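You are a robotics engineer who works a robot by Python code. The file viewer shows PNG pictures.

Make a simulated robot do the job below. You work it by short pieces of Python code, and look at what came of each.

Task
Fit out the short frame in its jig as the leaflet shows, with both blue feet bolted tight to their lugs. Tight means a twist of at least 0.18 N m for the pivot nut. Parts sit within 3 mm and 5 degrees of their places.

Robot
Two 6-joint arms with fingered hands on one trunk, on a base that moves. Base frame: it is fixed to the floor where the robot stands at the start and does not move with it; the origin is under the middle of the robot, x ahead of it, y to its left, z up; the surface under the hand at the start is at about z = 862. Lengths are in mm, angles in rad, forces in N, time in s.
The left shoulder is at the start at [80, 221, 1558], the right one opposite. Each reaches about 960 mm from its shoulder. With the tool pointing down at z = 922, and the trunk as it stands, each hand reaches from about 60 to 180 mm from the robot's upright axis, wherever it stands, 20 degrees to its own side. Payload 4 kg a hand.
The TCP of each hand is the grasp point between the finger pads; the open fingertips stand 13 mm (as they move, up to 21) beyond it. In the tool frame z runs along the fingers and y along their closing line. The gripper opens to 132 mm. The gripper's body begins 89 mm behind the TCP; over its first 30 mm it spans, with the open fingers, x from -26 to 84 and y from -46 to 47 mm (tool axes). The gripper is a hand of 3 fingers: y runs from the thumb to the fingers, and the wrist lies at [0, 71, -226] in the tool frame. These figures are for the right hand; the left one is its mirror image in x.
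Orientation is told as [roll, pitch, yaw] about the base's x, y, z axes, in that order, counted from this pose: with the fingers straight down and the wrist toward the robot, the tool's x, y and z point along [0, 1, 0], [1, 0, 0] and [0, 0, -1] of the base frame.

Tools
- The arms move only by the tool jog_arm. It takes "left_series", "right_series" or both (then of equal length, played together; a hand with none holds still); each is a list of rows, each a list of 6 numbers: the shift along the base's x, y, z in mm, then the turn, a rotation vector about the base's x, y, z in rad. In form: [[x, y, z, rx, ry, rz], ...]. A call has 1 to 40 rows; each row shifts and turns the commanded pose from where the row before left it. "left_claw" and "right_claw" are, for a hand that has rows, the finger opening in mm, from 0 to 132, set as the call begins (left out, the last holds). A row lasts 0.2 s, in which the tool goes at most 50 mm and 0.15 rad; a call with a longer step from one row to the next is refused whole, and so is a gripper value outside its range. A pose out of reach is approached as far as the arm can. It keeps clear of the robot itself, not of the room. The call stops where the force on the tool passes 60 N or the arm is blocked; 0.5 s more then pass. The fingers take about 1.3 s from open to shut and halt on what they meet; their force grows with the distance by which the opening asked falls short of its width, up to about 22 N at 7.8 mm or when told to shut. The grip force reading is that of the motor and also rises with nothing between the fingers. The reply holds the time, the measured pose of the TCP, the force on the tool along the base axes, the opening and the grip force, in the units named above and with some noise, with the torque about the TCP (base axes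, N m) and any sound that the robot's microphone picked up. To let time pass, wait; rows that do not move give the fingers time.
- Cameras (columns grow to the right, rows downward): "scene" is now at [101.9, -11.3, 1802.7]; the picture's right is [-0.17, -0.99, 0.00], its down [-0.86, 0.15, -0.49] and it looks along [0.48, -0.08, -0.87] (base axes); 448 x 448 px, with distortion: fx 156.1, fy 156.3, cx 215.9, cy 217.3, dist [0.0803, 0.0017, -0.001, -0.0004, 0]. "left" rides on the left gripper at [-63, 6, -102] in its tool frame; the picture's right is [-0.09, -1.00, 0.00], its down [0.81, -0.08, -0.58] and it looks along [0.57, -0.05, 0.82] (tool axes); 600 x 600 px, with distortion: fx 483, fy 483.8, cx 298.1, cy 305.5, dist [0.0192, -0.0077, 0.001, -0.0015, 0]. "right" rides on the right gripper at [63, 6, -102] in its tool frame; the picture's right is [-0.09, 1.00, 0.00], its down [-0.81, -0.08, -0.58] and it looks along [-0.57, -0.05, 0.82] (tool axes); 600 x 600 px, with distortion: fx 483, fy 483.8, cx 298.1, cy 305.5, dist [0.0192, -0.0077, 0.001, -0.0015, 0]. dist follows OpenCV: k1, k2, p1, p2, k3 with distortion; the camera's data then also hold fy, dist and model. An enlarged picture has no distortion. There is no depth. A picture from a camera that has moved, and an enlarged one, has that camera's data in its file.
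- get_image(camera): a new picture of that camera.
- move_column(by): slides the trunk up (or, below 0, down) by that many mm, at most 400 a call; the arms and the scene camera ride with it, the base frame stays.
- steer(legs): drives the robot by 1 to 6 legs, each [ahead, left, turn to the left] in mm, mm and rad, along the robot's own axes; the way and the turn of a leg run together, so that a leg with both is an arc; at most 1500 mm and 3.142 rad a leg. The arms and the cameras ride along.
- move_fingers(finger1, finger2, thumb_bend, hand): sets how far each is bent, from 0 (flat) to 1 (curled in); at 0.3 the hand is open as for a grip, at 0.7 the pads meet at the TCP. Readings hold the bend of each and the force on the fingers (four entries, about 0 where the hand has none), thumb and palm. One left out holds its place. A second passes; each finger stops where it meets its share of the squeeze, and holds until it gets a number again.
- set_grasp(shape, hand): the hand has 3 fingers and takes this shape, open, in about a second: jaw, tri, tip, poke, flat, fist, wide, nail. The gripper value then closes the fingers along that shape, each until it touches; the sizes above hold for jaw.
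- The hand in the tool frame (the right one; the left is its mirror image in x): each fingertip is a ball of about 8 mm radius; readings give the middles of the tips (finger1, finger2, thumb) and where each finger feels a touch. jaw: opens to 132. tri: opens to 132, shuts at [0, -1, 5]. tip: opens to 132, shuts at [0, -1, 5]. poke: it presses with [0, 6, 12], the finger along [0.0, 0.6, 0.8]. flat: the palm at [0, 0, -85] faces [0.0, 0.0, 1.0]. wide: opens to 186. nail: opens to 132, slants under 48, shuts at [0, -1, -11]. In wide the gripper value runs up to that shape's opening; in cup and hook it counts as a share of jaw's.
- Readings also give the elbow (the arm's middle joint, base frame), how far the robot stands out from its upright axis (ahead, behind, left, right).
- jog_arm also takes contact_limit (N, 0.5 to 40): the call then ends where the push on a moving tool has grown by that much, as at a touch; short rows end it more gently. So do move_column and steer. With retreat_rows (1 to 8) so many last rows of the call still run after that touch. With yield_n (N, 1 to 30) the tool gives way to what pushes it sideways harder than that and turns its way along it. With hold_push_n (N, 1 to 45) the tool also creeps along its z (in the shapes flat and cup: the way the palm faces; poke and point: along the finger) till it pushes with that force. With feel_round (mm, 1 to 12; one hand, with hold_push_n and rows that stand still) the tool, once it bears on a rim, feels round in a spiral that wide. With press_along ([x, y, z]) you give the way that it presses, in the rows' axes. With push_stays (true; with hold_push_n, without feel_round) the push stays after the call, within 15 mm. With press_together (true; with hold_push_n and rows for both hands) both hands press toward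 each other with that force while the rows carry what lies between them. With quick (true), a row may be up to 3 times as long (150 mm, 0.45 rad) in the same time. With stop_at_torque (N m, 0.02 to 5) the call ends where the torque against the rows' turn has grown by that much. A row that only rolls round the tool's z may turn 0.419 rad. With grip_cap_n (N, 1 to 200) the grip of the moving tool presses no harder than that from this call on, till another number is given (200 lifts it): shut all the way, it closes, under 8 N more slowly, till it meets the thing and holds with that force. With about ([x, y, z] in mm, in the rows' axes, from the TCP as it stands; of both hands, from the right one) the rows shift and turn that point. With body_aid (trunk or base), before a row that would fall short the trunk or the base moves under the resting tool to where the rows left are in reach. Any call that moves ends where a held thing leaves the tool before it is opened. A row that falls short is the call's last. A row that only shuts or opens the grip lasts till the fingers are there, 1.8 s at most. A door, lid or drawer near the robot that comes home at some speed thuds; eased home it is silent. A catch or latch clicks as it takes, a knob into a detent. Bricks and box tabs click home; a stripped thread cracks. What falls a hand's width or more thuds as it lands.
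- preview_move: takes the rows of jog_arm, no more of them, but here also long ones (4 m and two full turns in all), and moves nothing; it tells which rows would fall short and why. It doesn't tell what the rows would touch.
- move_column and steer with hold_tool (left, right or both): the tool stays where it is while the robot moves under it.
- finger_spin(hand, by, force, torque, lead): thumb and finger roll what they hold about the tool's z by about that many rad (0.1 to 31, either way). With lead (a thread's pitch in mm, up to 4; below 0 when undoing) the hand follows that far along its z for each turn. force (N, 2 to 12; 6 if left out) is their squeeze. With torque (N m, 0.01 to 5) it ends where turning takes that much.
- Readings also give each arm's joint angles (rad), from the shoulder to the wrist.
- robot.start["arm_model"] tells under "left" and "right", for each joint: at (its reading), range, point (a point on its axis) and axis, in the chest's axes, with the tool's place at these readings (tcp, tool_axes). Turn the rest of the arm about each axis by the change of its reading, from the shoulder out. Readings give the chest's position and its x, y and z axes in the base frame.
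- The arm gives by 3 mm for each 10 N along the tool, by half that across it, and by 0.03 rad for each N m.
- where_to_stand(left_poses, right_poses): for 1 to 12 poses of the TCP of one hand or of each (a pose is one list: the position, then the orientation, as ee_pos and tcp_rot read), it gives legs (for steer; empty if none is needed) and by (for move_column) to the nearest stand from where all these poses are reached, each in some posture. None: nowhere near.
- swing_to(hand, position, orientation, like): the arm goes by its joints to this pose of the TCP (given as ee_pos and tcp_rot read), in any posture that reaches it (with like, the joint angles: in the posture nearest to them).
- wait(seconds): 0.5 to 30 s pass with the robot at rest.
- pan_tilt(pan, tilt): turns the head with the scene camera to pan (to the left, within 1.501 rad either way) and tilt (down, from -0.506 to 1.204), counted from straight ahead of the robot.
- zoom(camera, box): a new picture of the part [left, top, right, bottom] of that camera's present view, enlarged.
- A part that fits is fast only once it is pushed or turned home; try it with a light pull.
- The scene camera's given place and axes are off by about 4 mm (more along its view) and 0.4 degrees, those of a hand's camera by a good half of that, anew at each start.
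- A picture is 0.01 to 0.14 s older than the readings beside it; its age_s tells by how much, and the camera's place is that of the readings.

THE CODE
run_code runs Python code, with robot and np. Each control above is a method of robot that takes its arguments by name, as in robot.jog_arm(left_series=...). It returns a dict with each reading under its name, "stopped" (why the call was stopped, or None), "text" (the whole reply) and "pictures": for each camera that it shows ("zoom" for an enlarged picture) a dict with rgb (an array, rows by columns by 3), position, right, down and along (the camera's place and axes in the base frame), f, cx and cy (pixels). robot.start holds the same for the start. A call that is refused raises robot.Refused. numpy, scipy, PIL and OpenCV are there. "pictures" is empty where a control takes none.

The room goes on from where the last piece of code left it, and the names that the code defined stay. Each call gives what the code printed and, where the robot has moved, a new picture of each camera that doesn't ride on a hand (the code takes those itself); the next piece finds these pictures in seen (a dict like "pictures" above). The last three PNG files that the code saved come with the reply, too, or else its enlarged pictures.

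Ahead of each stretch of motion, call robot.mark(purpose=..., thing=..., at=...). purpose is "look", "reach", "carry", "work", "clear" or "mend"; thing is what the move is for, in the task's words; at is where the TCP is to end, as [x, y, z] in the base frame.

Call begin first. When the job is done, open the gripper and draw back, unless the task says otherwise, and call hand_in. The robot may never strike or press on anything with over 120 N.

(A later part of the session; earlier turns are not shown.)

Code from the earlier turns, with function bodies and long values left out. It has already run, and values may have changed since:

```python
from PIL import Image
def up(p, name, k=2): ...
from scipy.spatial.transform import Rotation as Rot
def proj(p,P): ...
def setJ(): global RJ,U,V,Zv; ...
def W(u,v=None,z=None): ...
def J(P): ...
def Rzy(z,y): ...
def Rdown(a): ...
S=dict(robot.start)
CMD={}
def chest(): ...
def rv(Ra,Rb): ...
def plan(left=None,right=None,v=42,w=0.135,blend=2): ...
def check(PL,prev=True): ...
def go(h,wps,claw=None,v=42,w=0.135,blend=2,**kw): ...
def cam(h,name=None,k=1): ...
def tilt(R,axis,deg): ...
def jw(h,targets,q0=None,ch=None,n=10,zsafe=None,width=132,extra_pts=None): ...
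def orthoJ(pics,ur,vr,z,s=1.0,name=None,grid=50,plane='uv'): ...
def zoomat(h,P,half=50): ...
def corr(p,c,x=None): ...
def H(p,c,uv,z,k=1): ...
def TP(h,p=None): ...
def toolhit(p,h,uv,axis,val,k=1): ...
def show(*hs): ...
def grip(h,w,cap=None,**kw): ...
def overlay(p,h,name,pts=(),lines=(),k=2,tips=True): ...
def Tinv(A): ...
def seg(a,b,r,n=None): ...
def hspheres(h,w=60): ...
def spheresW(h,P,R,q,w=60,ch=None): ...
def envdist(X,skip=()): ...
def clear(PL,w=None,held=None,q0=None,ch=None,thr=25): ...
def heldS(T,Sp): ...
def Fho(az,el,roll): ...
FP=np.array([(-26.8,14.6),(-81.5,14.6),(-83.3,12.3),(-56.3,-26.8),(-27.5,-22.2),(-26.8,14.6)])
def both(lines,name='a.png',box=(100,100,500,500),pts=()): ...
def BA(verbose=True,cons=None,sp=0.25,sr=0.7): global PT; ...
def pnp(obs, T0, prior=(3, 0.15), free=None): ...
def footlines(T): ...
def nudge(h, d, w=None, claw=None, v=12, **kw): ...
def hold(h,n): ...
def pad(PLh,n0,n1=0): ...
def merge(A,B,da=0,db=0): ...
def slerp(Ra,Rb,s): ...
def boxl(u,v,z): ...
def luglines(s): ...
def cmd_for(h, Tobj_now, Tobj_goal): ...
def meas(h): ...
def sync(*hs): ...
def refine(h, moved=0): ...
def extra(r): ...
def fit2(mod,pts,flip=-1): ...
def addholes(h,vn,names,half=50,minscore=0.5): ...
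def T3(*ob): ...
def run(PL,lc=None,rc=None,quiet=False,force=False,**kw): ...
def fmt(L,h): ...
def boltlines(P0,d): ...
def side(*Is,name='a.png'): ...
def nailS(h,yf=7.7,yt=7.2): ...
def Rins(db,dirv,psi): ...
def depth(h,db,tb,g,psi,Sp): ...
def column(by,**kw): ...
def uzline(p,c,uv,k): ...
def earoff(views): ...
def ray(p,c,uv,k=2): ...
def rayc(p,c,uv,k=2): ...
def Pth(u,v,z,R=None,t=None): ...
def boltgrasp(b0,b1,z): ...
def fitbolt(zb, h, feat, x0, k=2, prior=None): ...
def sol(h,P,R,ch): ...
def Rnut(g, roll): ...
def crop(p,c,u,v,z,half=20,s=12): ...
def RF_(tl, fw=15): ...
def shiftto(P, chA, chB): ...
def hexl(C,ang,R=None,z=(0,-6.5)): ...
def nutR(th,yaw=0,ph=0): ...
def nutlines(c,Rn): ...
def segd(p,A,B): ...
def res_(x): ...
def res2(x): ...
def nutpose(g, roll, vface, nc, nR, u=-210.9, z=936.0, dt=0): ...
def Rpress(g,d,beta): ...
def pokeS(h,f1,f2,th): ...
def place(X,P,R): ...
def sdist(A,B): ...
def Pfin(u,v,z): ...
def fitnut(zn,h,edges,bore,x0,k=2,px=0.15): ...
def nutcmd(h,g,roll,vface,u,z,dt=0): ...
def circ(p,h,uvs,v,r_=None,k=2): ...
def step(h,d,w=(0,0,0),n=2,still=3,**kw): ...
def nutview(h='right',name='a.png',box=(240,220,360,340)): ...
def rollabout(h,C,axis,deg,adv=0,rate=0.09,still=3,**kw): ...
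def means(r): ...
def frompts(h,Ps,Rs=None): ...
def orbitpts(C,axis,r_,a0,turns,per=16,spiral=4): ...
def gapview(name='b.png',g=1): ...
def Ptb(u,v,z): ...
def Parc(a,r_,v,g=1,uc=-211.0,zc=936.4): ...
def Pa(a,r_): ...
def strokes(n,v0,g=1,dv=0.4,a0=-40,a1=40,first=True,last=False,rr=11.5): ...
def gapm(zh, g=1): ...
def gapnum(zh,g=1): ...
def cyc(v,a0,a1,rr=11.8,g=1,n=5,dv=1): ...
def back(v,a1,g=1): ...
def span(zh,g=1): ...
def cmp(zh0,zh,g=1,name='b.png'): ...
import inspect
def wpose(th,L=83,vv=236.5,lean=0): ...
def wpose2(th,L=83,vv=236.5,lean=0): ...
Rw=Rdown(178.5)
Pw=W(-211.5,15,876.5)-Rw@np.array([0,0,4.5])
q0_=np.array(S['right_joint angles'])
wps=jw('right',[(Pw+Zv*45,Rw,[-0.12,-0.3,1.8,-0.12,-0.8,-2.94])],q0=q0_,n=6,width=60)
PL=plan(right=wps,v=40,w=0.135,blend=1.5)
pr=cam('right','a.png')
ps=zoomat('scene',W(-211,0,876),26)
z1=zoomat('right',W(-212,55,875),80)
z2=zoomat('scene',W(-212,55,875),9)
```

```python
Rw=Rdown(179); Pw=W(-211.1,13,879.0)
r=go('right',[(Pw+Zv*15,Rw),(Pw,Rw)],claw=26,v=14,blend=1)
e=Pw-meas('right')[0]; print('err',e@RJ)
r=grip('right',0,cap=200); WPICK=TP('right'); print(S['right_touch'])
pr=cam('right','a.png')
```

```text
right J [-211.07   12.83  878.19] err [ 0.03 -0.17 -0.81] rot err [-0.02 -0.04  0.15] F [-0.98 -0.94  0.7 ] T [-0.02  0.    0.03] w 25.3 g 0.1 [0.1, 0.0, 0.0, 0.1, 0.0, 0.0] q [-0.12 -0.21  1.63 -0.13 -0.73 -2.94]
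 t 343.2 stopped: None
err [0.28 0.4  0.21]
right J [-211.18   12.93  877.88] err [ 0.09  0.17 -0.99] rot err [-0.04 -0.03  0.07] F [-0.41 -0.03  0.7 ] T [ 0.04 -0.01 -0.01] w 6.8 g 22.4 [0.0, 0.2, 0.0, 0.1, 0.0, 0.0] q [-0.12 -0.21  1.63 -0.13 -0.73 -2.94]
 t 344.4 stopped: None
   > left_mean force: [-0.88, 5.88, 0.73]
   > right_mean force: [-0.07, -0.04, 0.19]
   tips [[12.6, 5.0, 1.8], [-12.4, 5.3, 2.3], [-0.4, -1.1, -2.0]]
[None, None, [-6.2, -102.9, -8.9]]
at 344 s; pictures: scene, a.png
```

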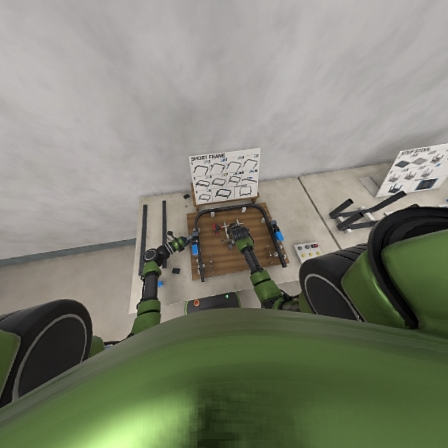

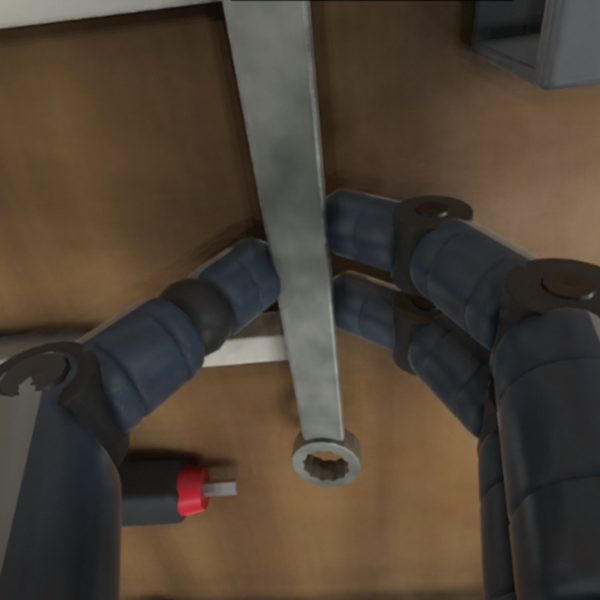

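```python
robot.mark(purpose='mend',thing='wrench',at=(Pw+Zv*3).tolist())
r=grip('right',12); r=grip('right',24)
pr=cam('right','a.png')
z1=zoomat('right',W(-211,20,875),130); up(z1,'b.png',1)
print([H(pr,'right',c,876).round(1)[:2] for c in [(237,0),(296,0)]])
orthoJ([corr(pr,'right')],(-260,-160),(-40,110),876,s=6,grid=10,name='c.png')
print(FP if len(str(FP))<1500 else type(FP))
```

```text
right J [-211.24   12.93  878.19] err [ 0.03  0.17 -0.69] rot err [-0.04 -0.05  0.07] F [-0.27 -0.36 -0.4 ] T [-0.01  0.    0.01] w 12.1 g 0.1 [0.1, 0.2, 0.0, 0.0, 0.1, 0.0] q [-0.12 -0.21  1.63 -0.13 -0.73 -2.94]
 t 345.6 stopped: None
   > left_mean force: [-0.83, 5.85, 0.71]
   > right_mean force: [0.2, -0.11, -0.33]
   tips [[12.5, 14.4, 5.0], [-11.4, 13.3, 6.0], [0.3, -15.1, 3.8]]
right J [-210.93   12.59  878.11] err [ 0.34 -0.17 -0.76] rot err [-0.03 -0.03  0.06] F [ 0.06 -0.21  0.5 ] T [-0.02  0.01 -0.01] w 23.8 g 0.2 [0.0, 0.1, 0.1, 0.1, 0.1, 0.1] q [-0.12 -0.21  1.63 -0.13 -0.73 -2.94]
 t 346.6 stopped: None
   > left_mean force: [-0.65, 5.54, 0.63]
   > right_mean force: [-0.15, -0.01, -0.14]
   tips [[12.6, 20.2, 4.5], [-12.0, 20.5, 5.4], [-0.3, -20.8, 3.6]]
[array([-206.4,  -45.2]), array([-216.9,  -44.1])]
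[[-26.8  14.6]
 [-81.5  14.6]
 [-83.3  12.3]
 [-56.3 -26.8]
 [-27.5 -22.2]
 [-26.8  14.6]]
at 347 s; pictures: scene, a.png, b.png, c.png
```

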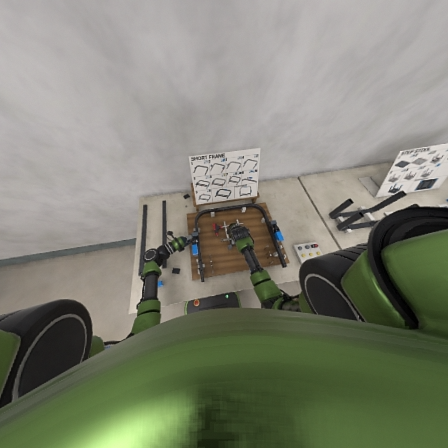

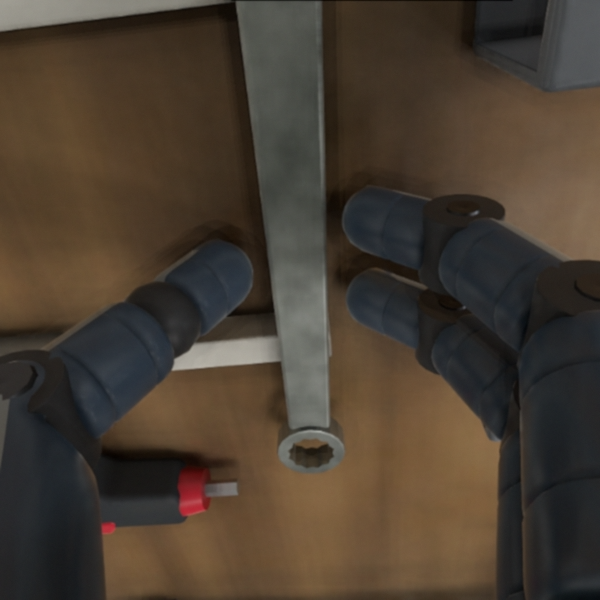

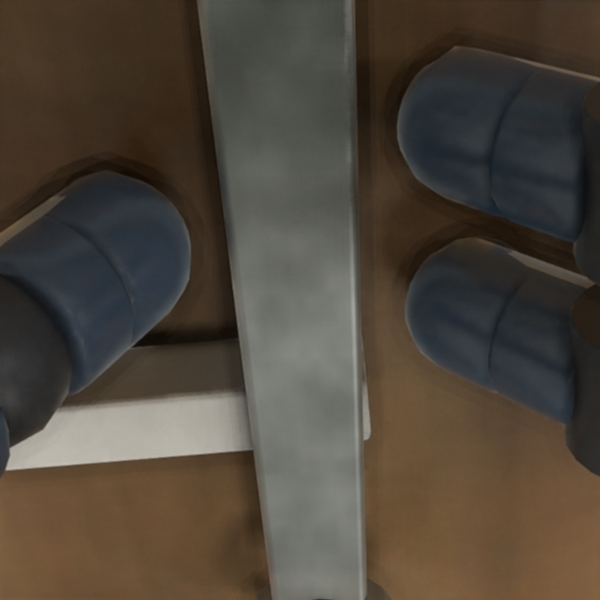

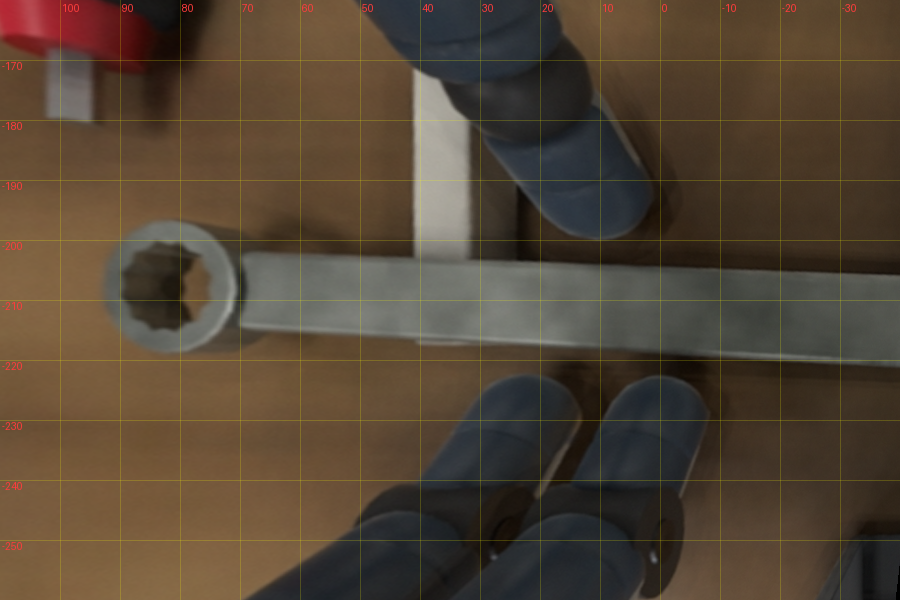

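```python
Pc,Rc=CMD['right']; Pm=meas('right')[0]
Rw=Rdown(177.5)
r=go('right',[(Pc+(W(-210.9,13,882.3)-Pm),Rw)],v=10,blend=0)
r=grip('right',0,cap=12); WPICK=TP('right'); print(S['right_touch'])
pr=cam('right','a.png'); z1=zoomat('right',W(-211,20,875),130); up(z1,'b.png',1)
```

```text
right J [-210.69   12.99  882.25] err [ 0.25 -0.46 -0.27] rot err [0.03 0.1  0.1 ] F [-0.55 -0.82 -1.3 ] T [-0.02 -0.03 -0.04] w 23.8 g 0.1 [0.0, 0.0, 0.1, 0.0, 0.0, 0.1] q [-0.13 -0.21  1.64 -0.16 -0.74 -2.89]
 t 347.7 stopped: None
right J [-210.85   12.98  882.03] err [ 0.   -0.34 -0.43] rot err [0.01 0.09 0.06] F [-0.07 -0.39  0.7 ] T [-0.03  0.02 -0.01] w 11.3 g 12.5 [5.4, 5.5, 0.0, 0.1, 10.8, 0.0] q [-0.13 -0.21  1.64 -0.16 -0.74 -2.89]
 t 349.1 stopped: None
   > left_mean force: [-0.87, 6.02, 0.71]
   > right_mean force: [-0.03, 0.07, -0.01]
   tips [[12.6, 13.7, 5.6], [-12.5, 13.3, 5.9], [-0.7, -13.0, 3.2]]
[[12.1, 8.0, 4.4], [-11.4, 8.2, 4.7], [-0.2, -6.9, 3.8]]
at 349 s; pictures: scene, a.png, b.png
```

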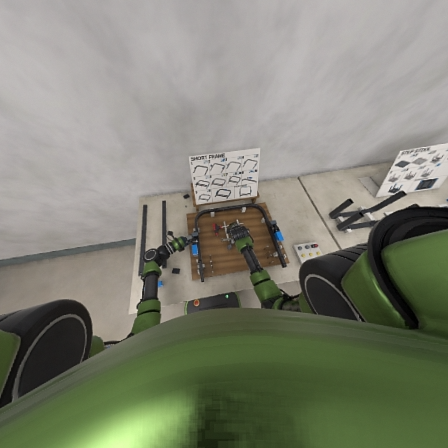

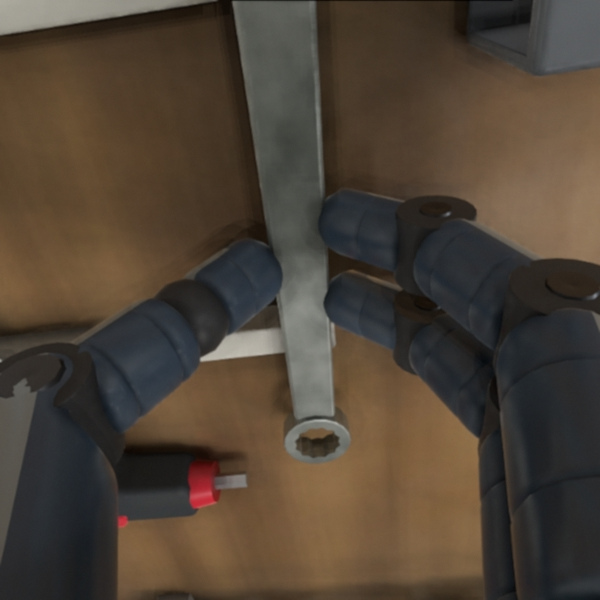

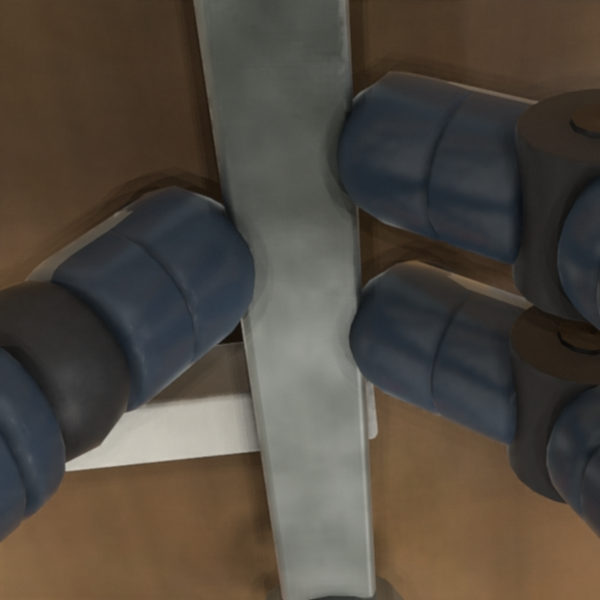

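```python
robot.mark(purpose='carry',thing='wrench',at=wpose2(0,96)[0].tolist())
Pc,Rc=CMD['right']
r=go('right',[(Pc+Zv*8,Rc),(Pc+Zv*70,Rc)],v=18,blend=1.5)
print(S['right_touch'],S['right_fingertips'])
pr=cam('right','a.png'); P,R=TP('right')
z1=zoomat('right',P+R@np.array([-66,0,4.]),50); up(z1,'b.png',1)
ps=zoomat('scene',P,26); up(ps,'c.png',2)
```

```text
right J [-211.35   14.61  953.06] err [-0.49  1.28  0.6 ] rot err [ 0.1  -0.08  0.08] F [-0.36 -0.34 -0.3 ] T [-0.02 -0.03 -0.01] w 11.3 g 12.2 [5.4, 5.6, 0.1, 0.0, 11.0, 0.0] q [-0.13 -0.24  1.87 -0.13 -0.94 -2.93]
 t 350.9 stopped: None
[[12.6, 7.7, 5.6], [-11.3, 8.8, 4.7], [-0.5, -6.7, 3.4]] [[12.6, 13.7, 5.6], [-12.5, 13.3, 5.9], [-0.7, -13.0, 3.2]]
at 351 s; pictures: scene, a.png, b.png, c.png
```

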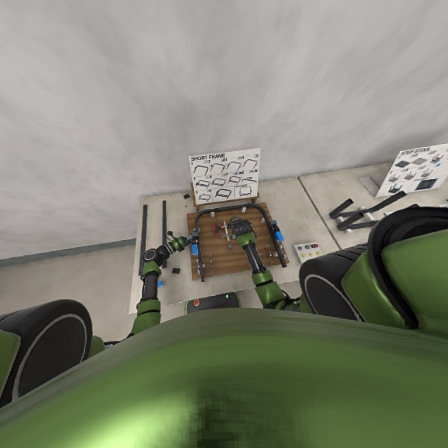

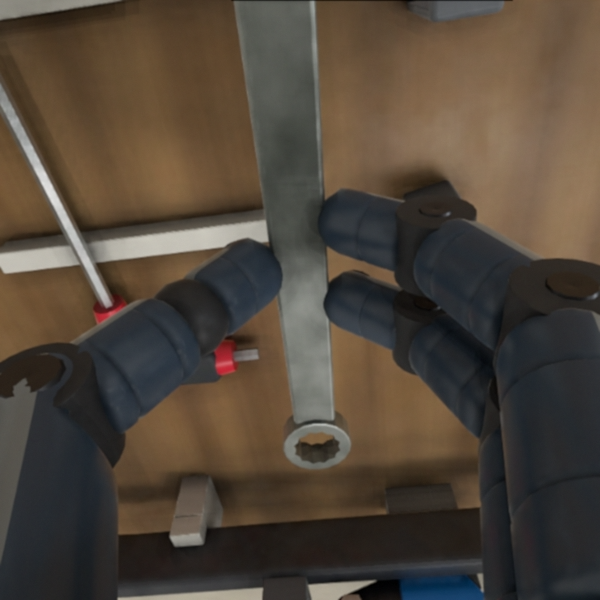

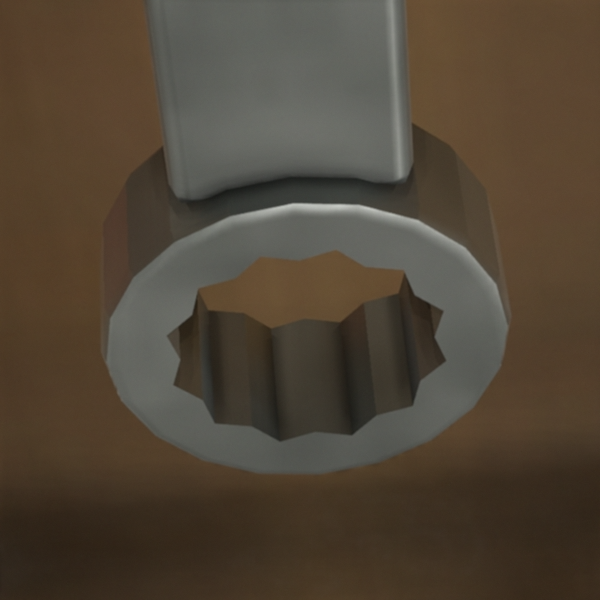

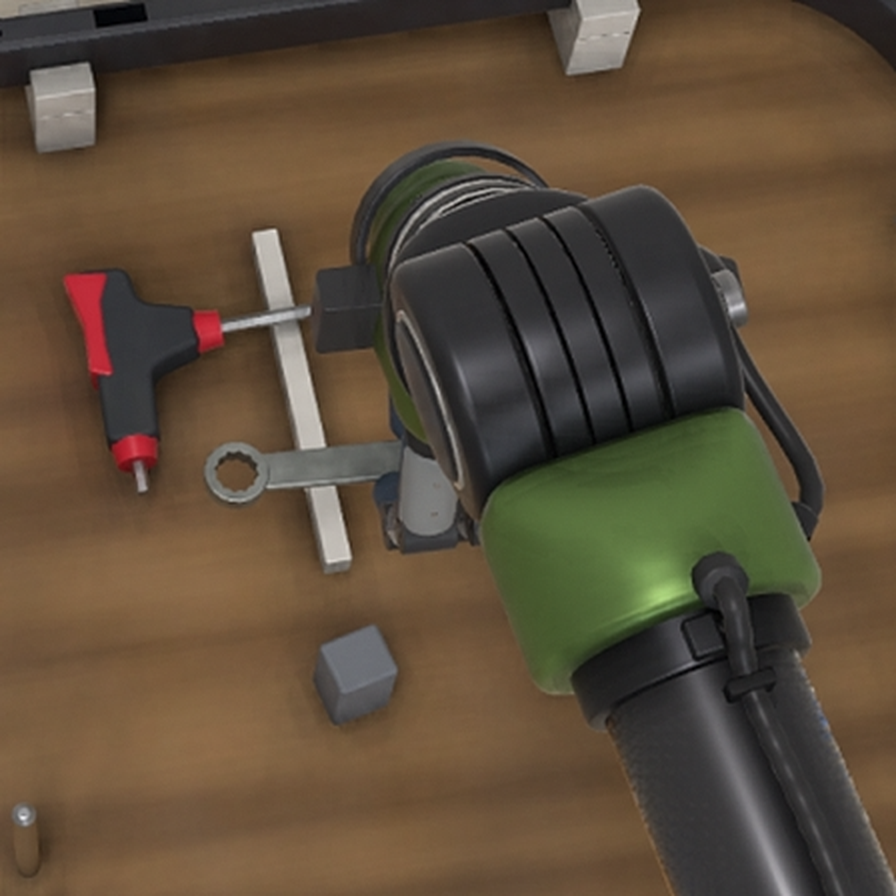

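```python
from scipy.optimize import least_squares
def fitring(z1,pts,h='right',r_=7.6,x0=(-66,0,2)):
    P,R=TP(h,z1); q=corr(z1,h); pts=np.array(pts,float)
    def mod(x):
        Rr=Rot.from_rotvec(x[3:6]).as_matrix(); a=x[6]*np.arange(len(pts))*np.pi/6
        return np.array([proj(q,P+R@(x[:3]+Rr@np.array([r_*np.cos(t),r_*np.sin(t),0]))) for t in a])
    best=None
    for sg in(1,-1):
        for a0 in np.arange(0,6.28,0.5):
            f=lambda x:(mod(np.r_[x,sg])-pts).ravel()
            s=least_squares(f,np.r_[x0,0,0,a0])
            n=Rot.from_rotvec(s.x[3:6]).as_matrix()[:,2]
            if abs(n[2])>0.9 and (best is None or s.cost<best[0]): best=(s.cost,s.x,n)
    return best
pts12=[(199,289),(260,257),(336,250),(404,270),(443,314),(445,361),(412,406),(352,434),(281,440),(215,423),(174,384),(168,335)]
for r_ in(7.4,7.6,7.8):
    c,x_,n_=fitring(z1,pts12,r_=r_); print(r_,round(c,1),x_[:3].round(2),n_.round(3))
X,e=T3((z1,'right',(307,343),1),(ps,'scene',(237,472),2)); print(X,e,(R.T@(W(X)-P)).round(2))
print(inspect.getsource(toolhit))
for zt in (3,4): print([toolhit(pr,'right',c,zt).round(1) for c in [(234,0),(315,0),(293,420),(334,418)]])
```

```text
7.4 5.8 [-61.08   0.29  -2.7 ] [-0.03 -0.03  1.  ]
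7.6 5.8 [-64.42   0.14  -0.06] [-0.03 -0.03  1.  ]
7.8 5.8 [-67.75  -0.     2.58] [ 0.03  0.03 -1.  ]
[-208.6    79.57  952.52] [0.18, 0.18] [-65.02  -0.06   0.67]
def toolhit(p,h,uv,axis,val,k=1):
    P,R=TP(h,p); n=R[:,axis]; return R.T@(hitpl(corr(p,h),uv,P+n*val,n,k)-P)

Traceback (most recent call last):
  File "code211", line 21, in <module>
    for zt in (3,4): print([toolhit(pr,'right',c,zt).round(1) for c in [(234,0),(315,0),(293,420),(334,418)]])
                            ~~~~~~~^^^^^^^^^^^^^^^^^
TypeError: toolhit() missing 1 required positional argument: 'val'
at 351 s; pictures: none, as the robot has not moved
```

```python
print([toolhit(pr,'right',c,2,3.5).round(1) for c in [(234,0),(315,0),(293,420),(334,418)]])
WN=np.array([98.4,-0.8,8.0])       # nut centre of the open end, tool frame
JD=np.array([np.cos(np.radians(15)),-np.sin(np.radians(15)),0])  # way the jaws open
CN=np.array([-209.3,236.3,935.4])
def wp_(th,out=0,dv=0,du=0,C=None):
    C=CN if C is None else C
    R=tilt(Rzy([0,1,0],[-1,0,0]),V,th); return W(C[0]+du,C[1]+dv,C[2])-R@(WN+JD*out),R
WRP=np.array([[x,y,6] for x in(-76,-40,40,80,110) for y in(-12,12)],float)
Pt,Rt=wp_(-11.3,32,-14); print(J(Pt),sol('right',Pt,Rt,chest()))
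wps=jw('right',[(Pt+RJ@np.array([0,-25,15.]),Rt,[-0.09,-0.12,1.3,-1.05,0.95,-0.8])],n=14,width=20,zsafe=965,extra_pts=WRP)+[(Pt,Rt)]
PL=plan(right=wps,v=42,w=0.135,blend=2); check(PL); clear(PL,w={'right':14},held={'right':np.c_[WRP,np.full(len(WRP),4)]})
for i in range(0,len(PL['right'][1]),2):
    P,R=PL['right'][1][i],PL['right'][2][i]; print(i,J(P).round(0),J(P+R@WN).round(0),(R[:,2]@RJ).round(2))
```

```text
[array([57.8, -6.2,  3.5]), array([56.5,  8.4,  3.5]), array([-54.6,  -6.7,   3.5]), array([-54.9,   6.2,   3.5])]
[-243.54  214.3  1060.42] [[-0.03, -0.23, 1.46, -1.15, 0.96, -0.67, 'm0.92'], [-0.03, -0.23, 1.46, 1.99, -0.96, 2.47, 'm0.53']]
right 20 rows; end q [-0.03 -0.23  1.46 -1.15  0.96 -0.67] min margin 0.09@0 max err 0.000 dq 0.53
every row is in reach
right fingertips at the last pose, as now bent (base frame): [[595.0, 50.0, 1045.0], [591.0, 49.0, 1069.0], [619.0, 52.0, 1062.0]]
right near: {'legL': (24, 20), 'boxL': (19, 20), 'lugL': (22, 20), 'footL': (15, 20), 'earL': (16, 20)}
arm-arm min 15 at row 20 of 20
0 [-211.   14.  953.] [-214.  -84.  945.] [-0.  0. -1.]
2 [-187.   15.  962.] [-196.  -83.  950.] [ 0.11  0.04 -0.99]
4 [-140.   16.  983.] [-157.  -78.  958.] [ 0.32  0.1  -0.94]
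6 [ -98.   21. 1010.] [-115.  -67.  970.] [ 0.53  0.19 -0.83]
8 [ -76.   39. 1034.] [-82. -41. 977.] [ 0.67  0.33 -0.67]
10 [ -79.   71. 1050.] [-68.   3. 980.] [ 0.7   0.51 -0.49]
12 [-104.  110. 1061.] [-77.  60. 981.] [ 0.62  0.71 -0.34]
14 [-141.  145. 1070.] [-106.  115.  983.] [ 0.46  0.86 -0.21]
16 [-187.  172. 1075.] [-154.  161.  982.] [ 0.25  0.96 -0.11]
18 [-233.  191. 1073.] [-210.  196.  977.] [ 0.05  1.   -0.02]
20 [-244.  214. 1060.] [-223.  222.  964.] [-0.  1. -0.]
at 351 s; pictures: scene
```

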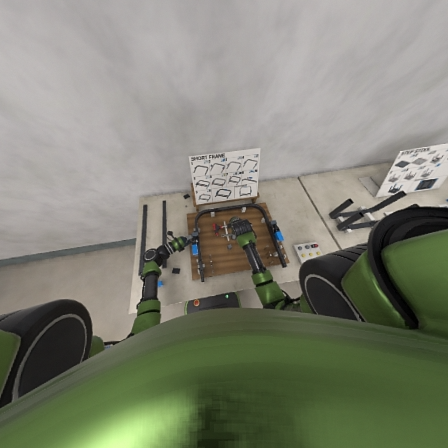

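```python
Pl,Rl=TP('left')
for t in [(0,-30,-92),(0,-25,-38),(0,0,-22),(0,20,-16),(12,33,6),(-12,74,6),(0,0,-115)]: print(t,J(Pl+Rl@np.array(t,float)).round(0))
ps=zoomat('scene',W(-215,270,980),14); pl=cam('left')
overlay(ps,'scene','a.png',pts=[Pl+Rl@np.array(t,float) for t in [(0,-30,-92),(0,-25,-38),(0,0,-22),(0,20,-16)]],k=2)
overlay(pl,'left','b.png',pts=[Pl+Rl@np.array(t,float) for t in [(0,-30,-92),(0,-25,-38),(0,0,-22),(0,20,-16)]],k=1)
```

```text
(0, -30, -92) [-236.  291. 1048.]
(0, -25, -38) [-211.  264. 1008.]
(0, 0, -22) [-208.  272.  979.]
(0, 20, -16) [-209.  282.  961.]
(12, 33, 6) [-211.  273.  934.]
(-12, 74, 6) [-198.  312.  911.]
(0, 0, -115) [-252.  325. 1042.]
at 351 s; pictures: a.png, b.png
```

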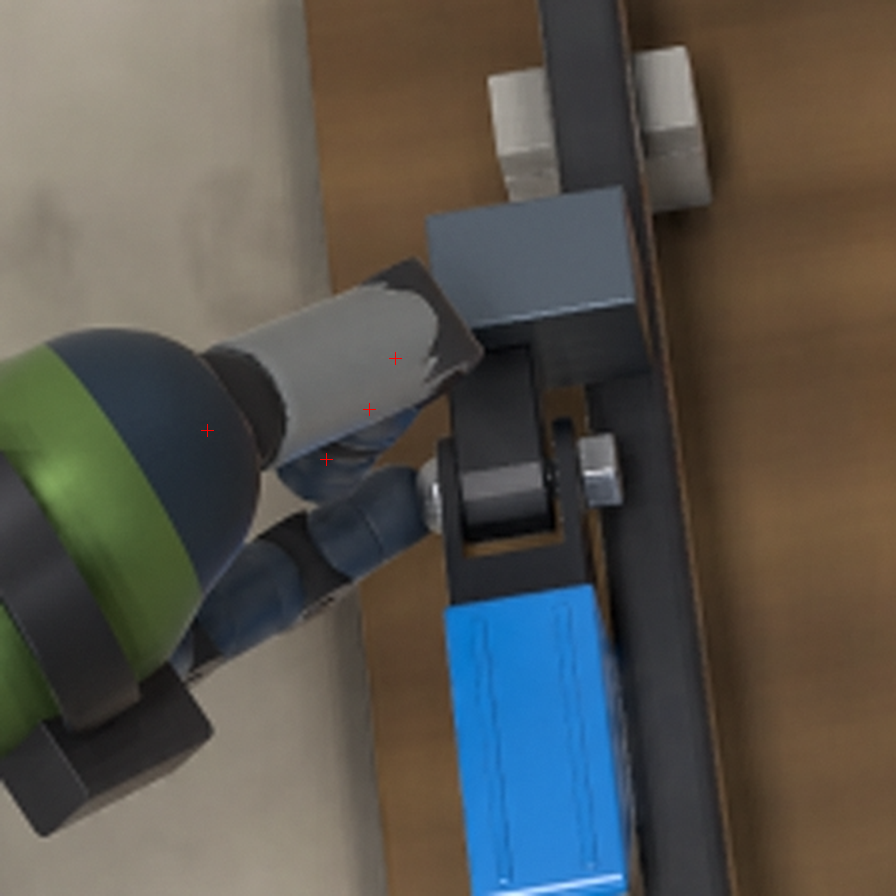

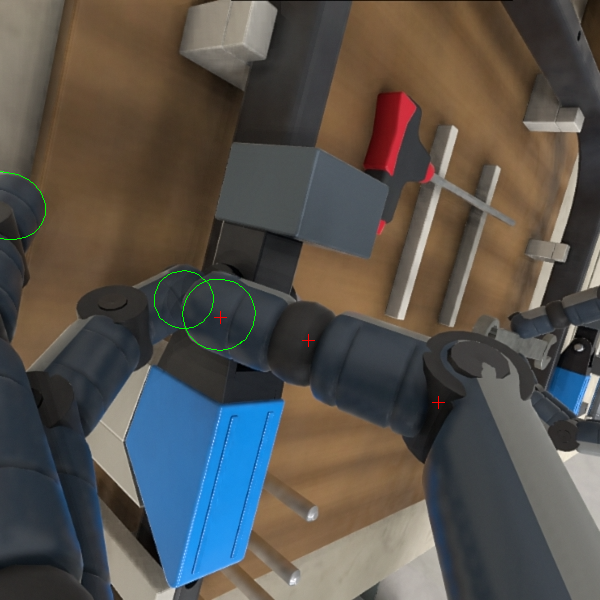

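```python
Pt,Rt=wp_(-11.3,26,-5)
wps=jw('right',[(Pt+RJ@np.array([0,-30,15.]),Rt,[-0.09,-0.12,1.3,-1.05,0.95,-0.8])],n=14,width=20,zsafe=965,extra_pts=WRP)+[(Pt,Rt)]
PL=plan(right=wps,v=38,w=0.12,blend=2.5); check(PL,prev=False)
r=run(PL); print(S['right_touch'])
def wrlines(P,R,wn=None):
    wn=WN if wn is None else wn
    jd=JD; jn=np.array([-jd[1],jd[0],0]); L=[]
    for dz in(-2.75,2.75):
        c=wn+[0,0,dz]; L.append([P+R@(c+jd*a+jn*b) for a,b in[(10,6.7),(-3.5,6.7),(-7.5,0),(-3.5,-6.7),(10,-6.7)]])
        L.append([P+R@(c-jd*3+15*(jd*np.cos(a)+jn*np.sin(a))) for a in np.linspace(0.5,5.78,30)])
    return L
ps=zoomat('scene',W(-222,238,965),10); overlay(ps,'scene','a.png',lines=wrlines(*TP('right')),k=2); up(ps,'c.png',2)
pl=cam('left'); overlay(pl,'left','b.png',lines=wrlines(*TP('right')),k=2,tips=False)
```

```text
right 23 rows; end q [-0.06 -0.22  1.43 -1.12  0.93 -0.71] min margin 0.09@0 max err 0.000 dq 0.50
right J [-241.52  223.96 1053.65] err [-0.64  0.66 -1.4 ] rot err [-0.09  0.26  0.06] F [-0.51 -0.01 -0.7 ] T [-0.02  0.01 -0.01] w 11.3 g 12.1 [5.7, 5.3, 0.1, 0.0, 10.8, 0.0] q [-0.07 -0.23  1.45 -1.11  0.93 -0.71]
 t 356.1 stopped: None
[[11.6, 8.0, 4.3], [-11.2, 6.9, 5.0], [-0.5, -6.6, 4.0]]
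at 356 s; pictures: scene, a.png, c.png, b.png
```

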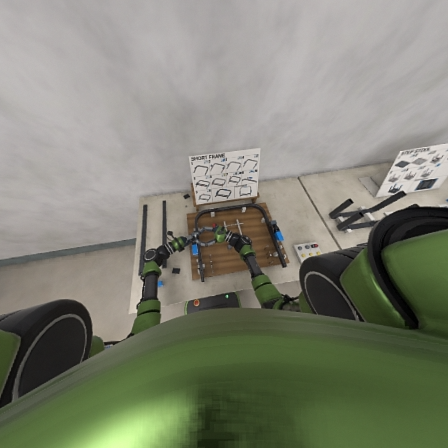

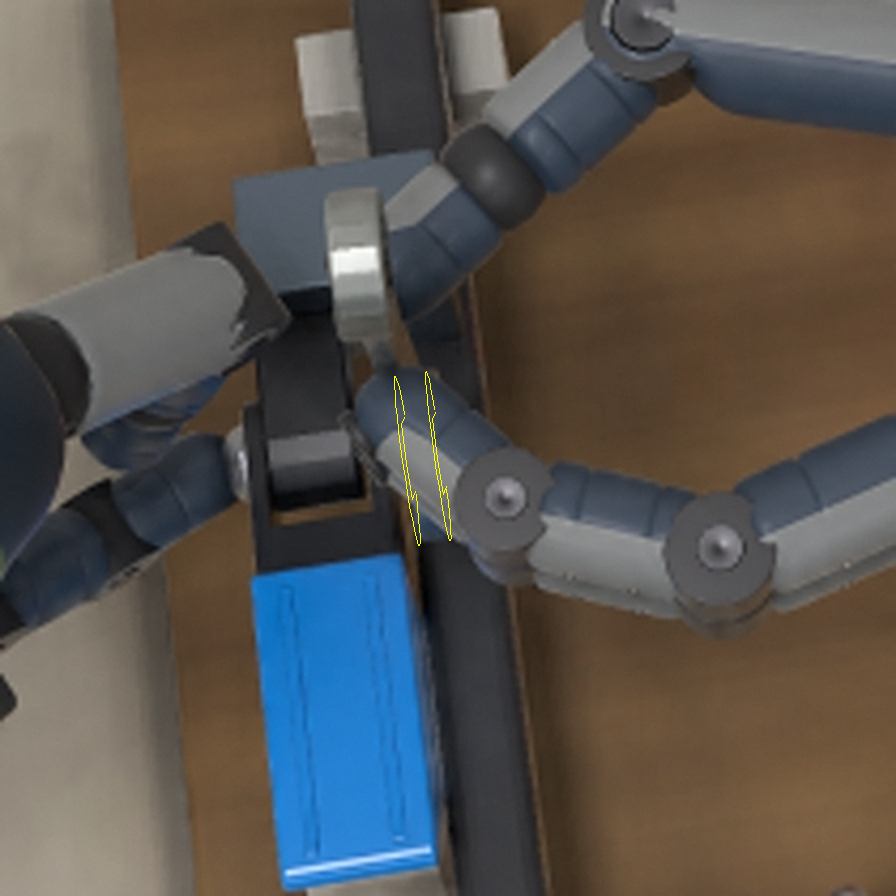

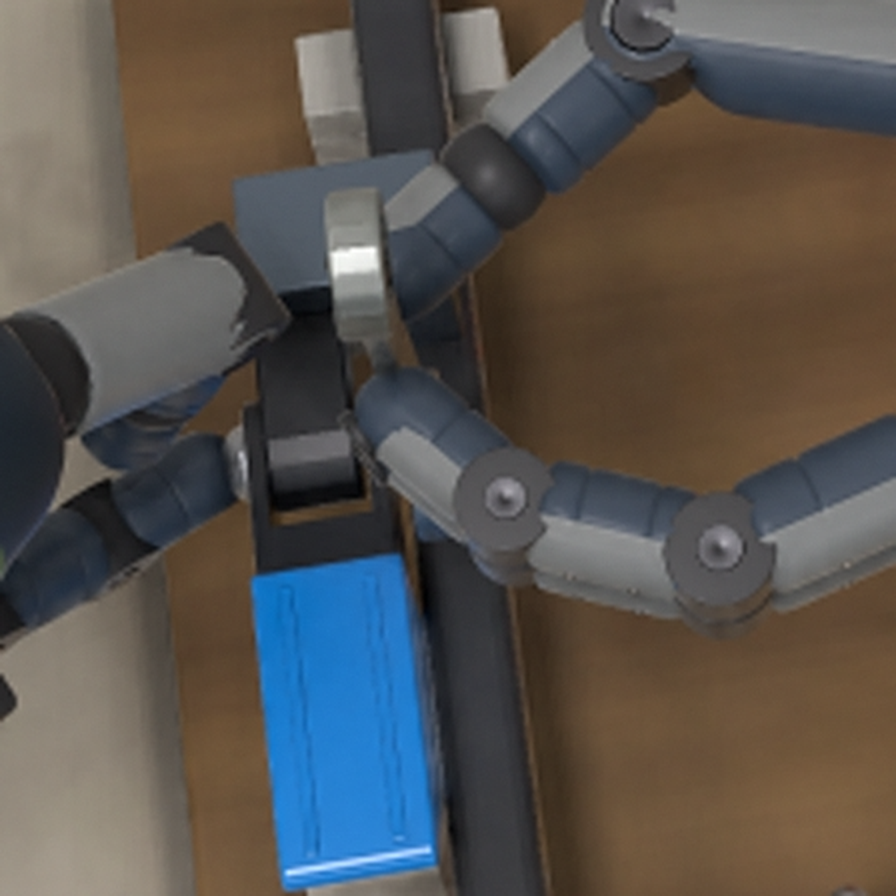

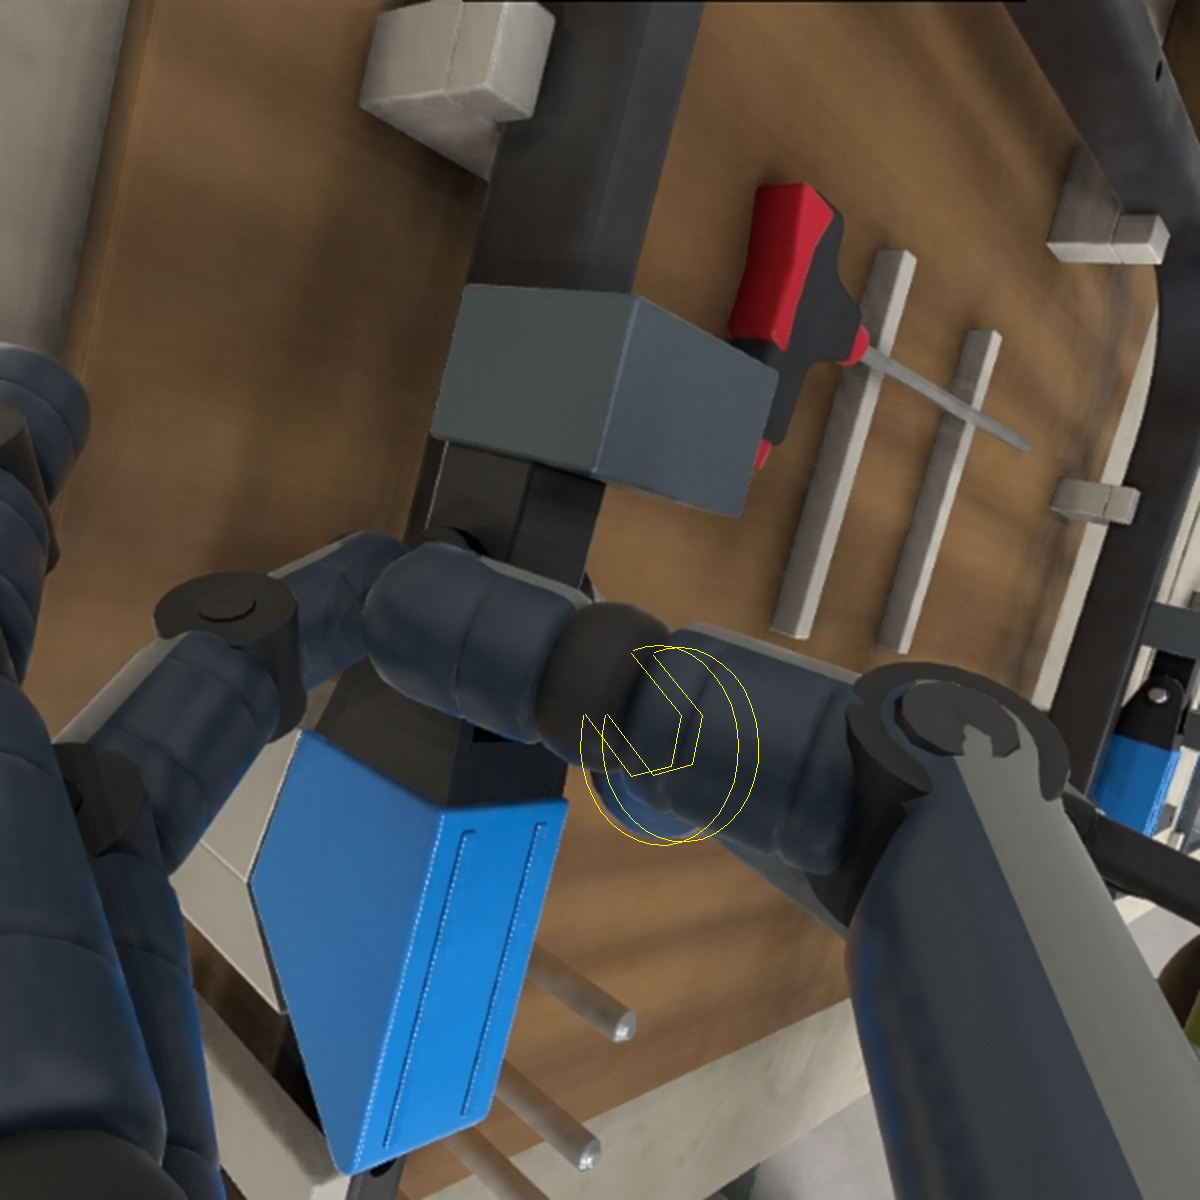

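```python
robot.mark(purpose='work',thing='left pivot nut',at=wp_(-11.3,0)[0].tolist())
r=go('right',[wp_(-11.3,19,-0.3),wp_(-11.3,12,-0.3),wp_(-11.3,-1.0,-0.3)],v=4,blend=1,contact_limit=2.5)
def wstate():
    P,R=TP('right'); N=J(P+R@WN); d=W(N)-W(CN); print('open end',N.round(1),'out %.1f'%(-(d@(R@JD))),'side %.1f'%(d@(R@np.array([-JD[1],JD[0],0]))),S['right_touch'],S['right_finger forces'])
wstate()
ps=zoomat('scene',W(-222,238,955),8); up(ps,'a.png',2)
pl=cam('left'); overlay(pl,'left','b.png',lines=wrlines(*TP('right')),k=2,tips=False)
```

```text
right J [-229.89  228.64 1033.06] err [-1.03 -0.16  0.33] rot err [ 0.04 -0.08  0.05] F [-0.31 -0.05 -0.2 ] T [ 0.02 -0.04  0.  ] w 11.3 g 12.1 [5.8, 5.3, 0.1, 0.0, 10.9, 0.1] q [-0.08 -0.17  1.32 -1.06  0.95 -0.78]
 t 358.7 stopped: stopped in row 8 (right hand): the force on the tool changed by as much as was asked; the commanded pose now lies on the row's line, as far along as the tool got
   > stopped in row 8 (right hand): the force on the tool changed by as much as was asked; the commanded pose now lies on the row's line, as far along as the tool got
open end [-210.2  236.3  936.6] out 1.5 side 0.2 [[12.1, 7.7, 5.1], [-10.6, 6.6, 4.6], [-0.1, -7.4, 3.8]] [5.8, 5.3, 0.1, 0.0, 10.9, 0.1]
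at 359 s; pictures: scene, a.png, b.png
```

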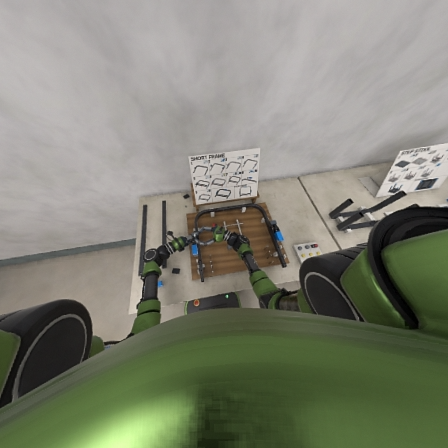

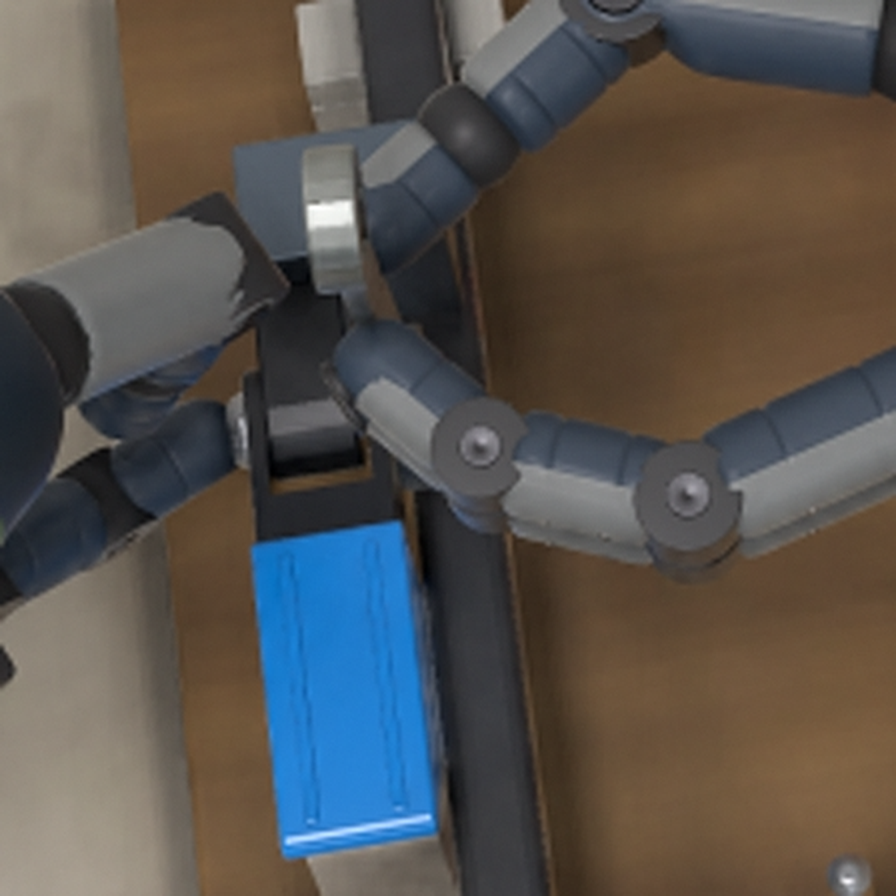

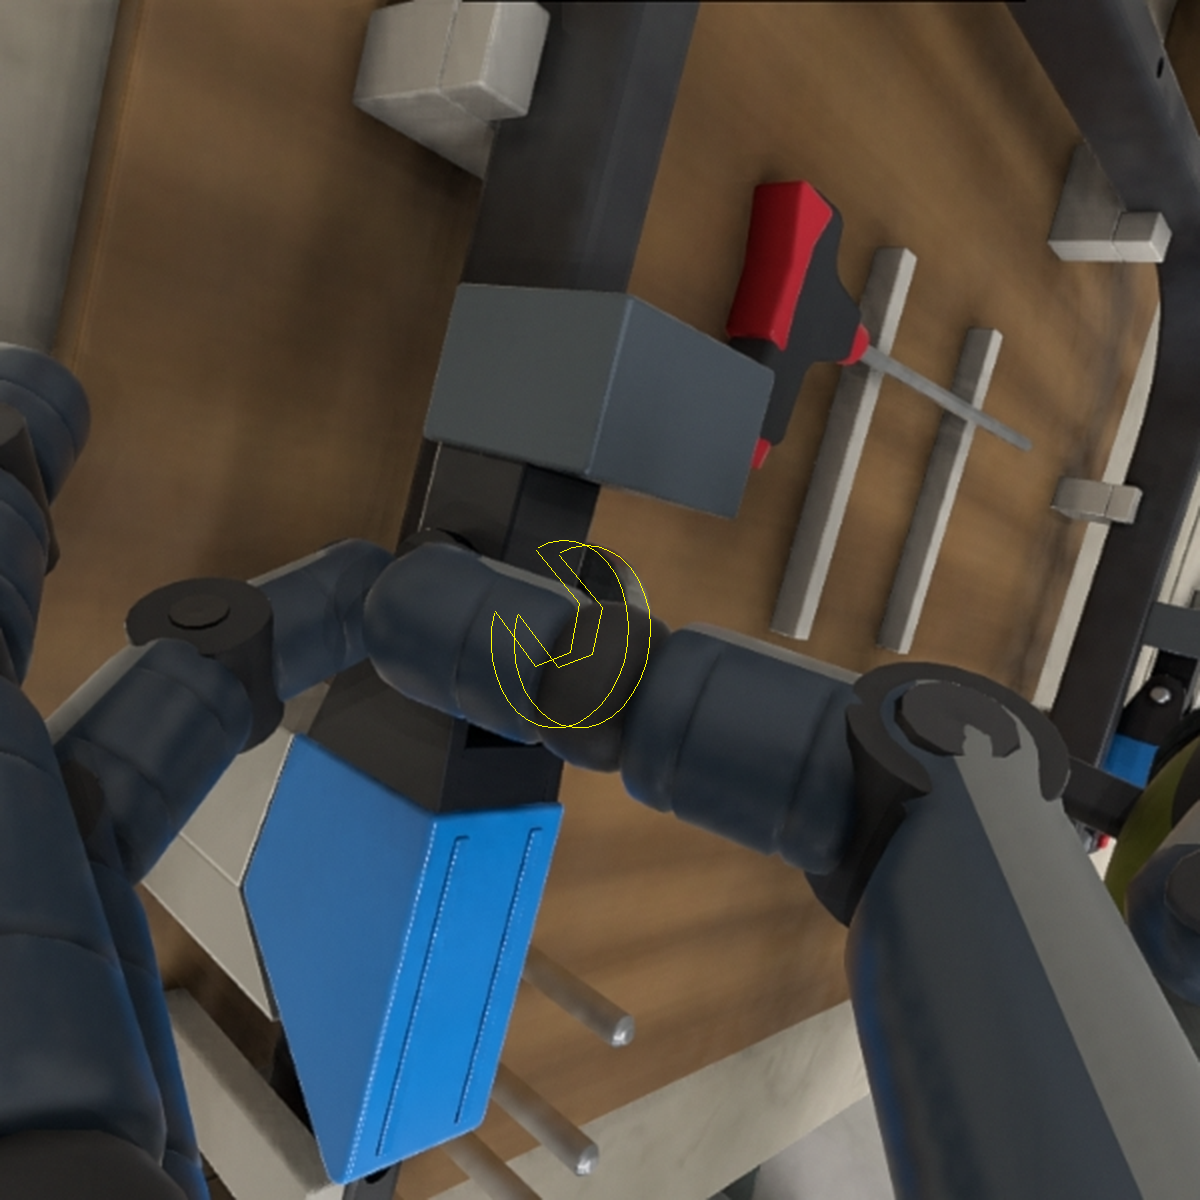

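```python
show('left'); print(S['left_touch'],S['left_fingertips'])
WTH=[-11.3]
def wtorque(r):
    F=np.array(r['right_mean force']) if 'right_mean force' in r else np.array(S['right_contact_force']); P,R=TP('right'); T=np.array(S['right_torque'])
    print('F',(F@RJ).round(2),'Ttcp',(T@RJ).round(2),'torque about bolt %.3f'%(-(T+np.cross(P-W(CN),F))@V),'| left',np.round(np.array(r.get('left_mean force',S['left_contact_force']))@RJ,1),S['left_finger forces'][1])
def swing(th,out=0,rate=0.06,still=4,dv=-0.3,**kw):
    n=max(1,int(np.ceil(abs(np.radians(th-WTH[0]))/rate))); Ps=[CMD['right'][0]]; Rs=[CMD['right'][1]]
    for t in np.linspace(WTH[0],th,n+1)[1:]:
        P,R=wp_(t,out,dv); Ps.append(P); Rs.append(R)
    Ps+=[Ps[-1]]*still; Rs+=[Rs[-1]]*still
    rows=[np.r_[Ps[i+1]-Ps[i],rv(Rs[i],Rs[i+1])].tolist() for i in range(len(Ps)-1)]
    r=run({'right':(rows,np.array(Ps),np.array(Rs))},quiet=True,**kw)
    Rm=meas('right')[1]; x=-Rm[:,0]@RJ; WTH[0]=np.degrees(np.arctan2(x[0],x[2])) if r['stopped'] else th
    print('th %.1f'%WTH[0],r['stopped']); wtorque(r); wstate()
    for line in r['text'].split('\n'):
        if any(w in line for w in('sound','click','crack','heard')): print('  >',line)
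    return r
r=swing(14,out=0,contact_limit=4)
ps=zoomat('scene',W(-215,245,945),8); up(ps,'a.png',2)
pl=cam('left','b.png')
```

```text
left J [-197.93  259.47  964.7 ] err [-1.46  4.47  1.15] rot err [ 0.64  0.17 -0.15] F [-0.41  5.76 -0.3 ] T [ 0.17 -0.04 -0.04] w 44.8 g 3.0 [0.0, 6.3, 0.1, 0.0, 0.0, 0.0] q [ 0.06 -0.27  1.57  1.62 -1.14  1.07]
 t 358.7 stopped: stopped in row 8 (right hand): the force on the tool changed by as much as was asked; the commanded pose now lies on the row's line, as far along as the tool got
[None, [13.6, 29.0, 9.8], None] [[-12.2, 73.8, 5.8], [11.6, 32.4, 5.8], [-0.7, 20.2, -16.0]]
th 14.0 None
F [-0.05 -0.07 -0.05] Ttcp [ 0.04  0.03 -0.01] torque about bolt 3.848 | left [-0.3  4.2  1. ] 6.0
open end [-208.   235.6  934.7] out -0.8 side -1.3 [[11.8, 6.7, 4.8], [-11.5, 6.2, 5.0], [0.2, -8.1, 4.7]] [5.9, 5.2, 0.1, 0.1, 11.1, 0.0]
at 365 s; pictures: scene, a.png, b.png
```

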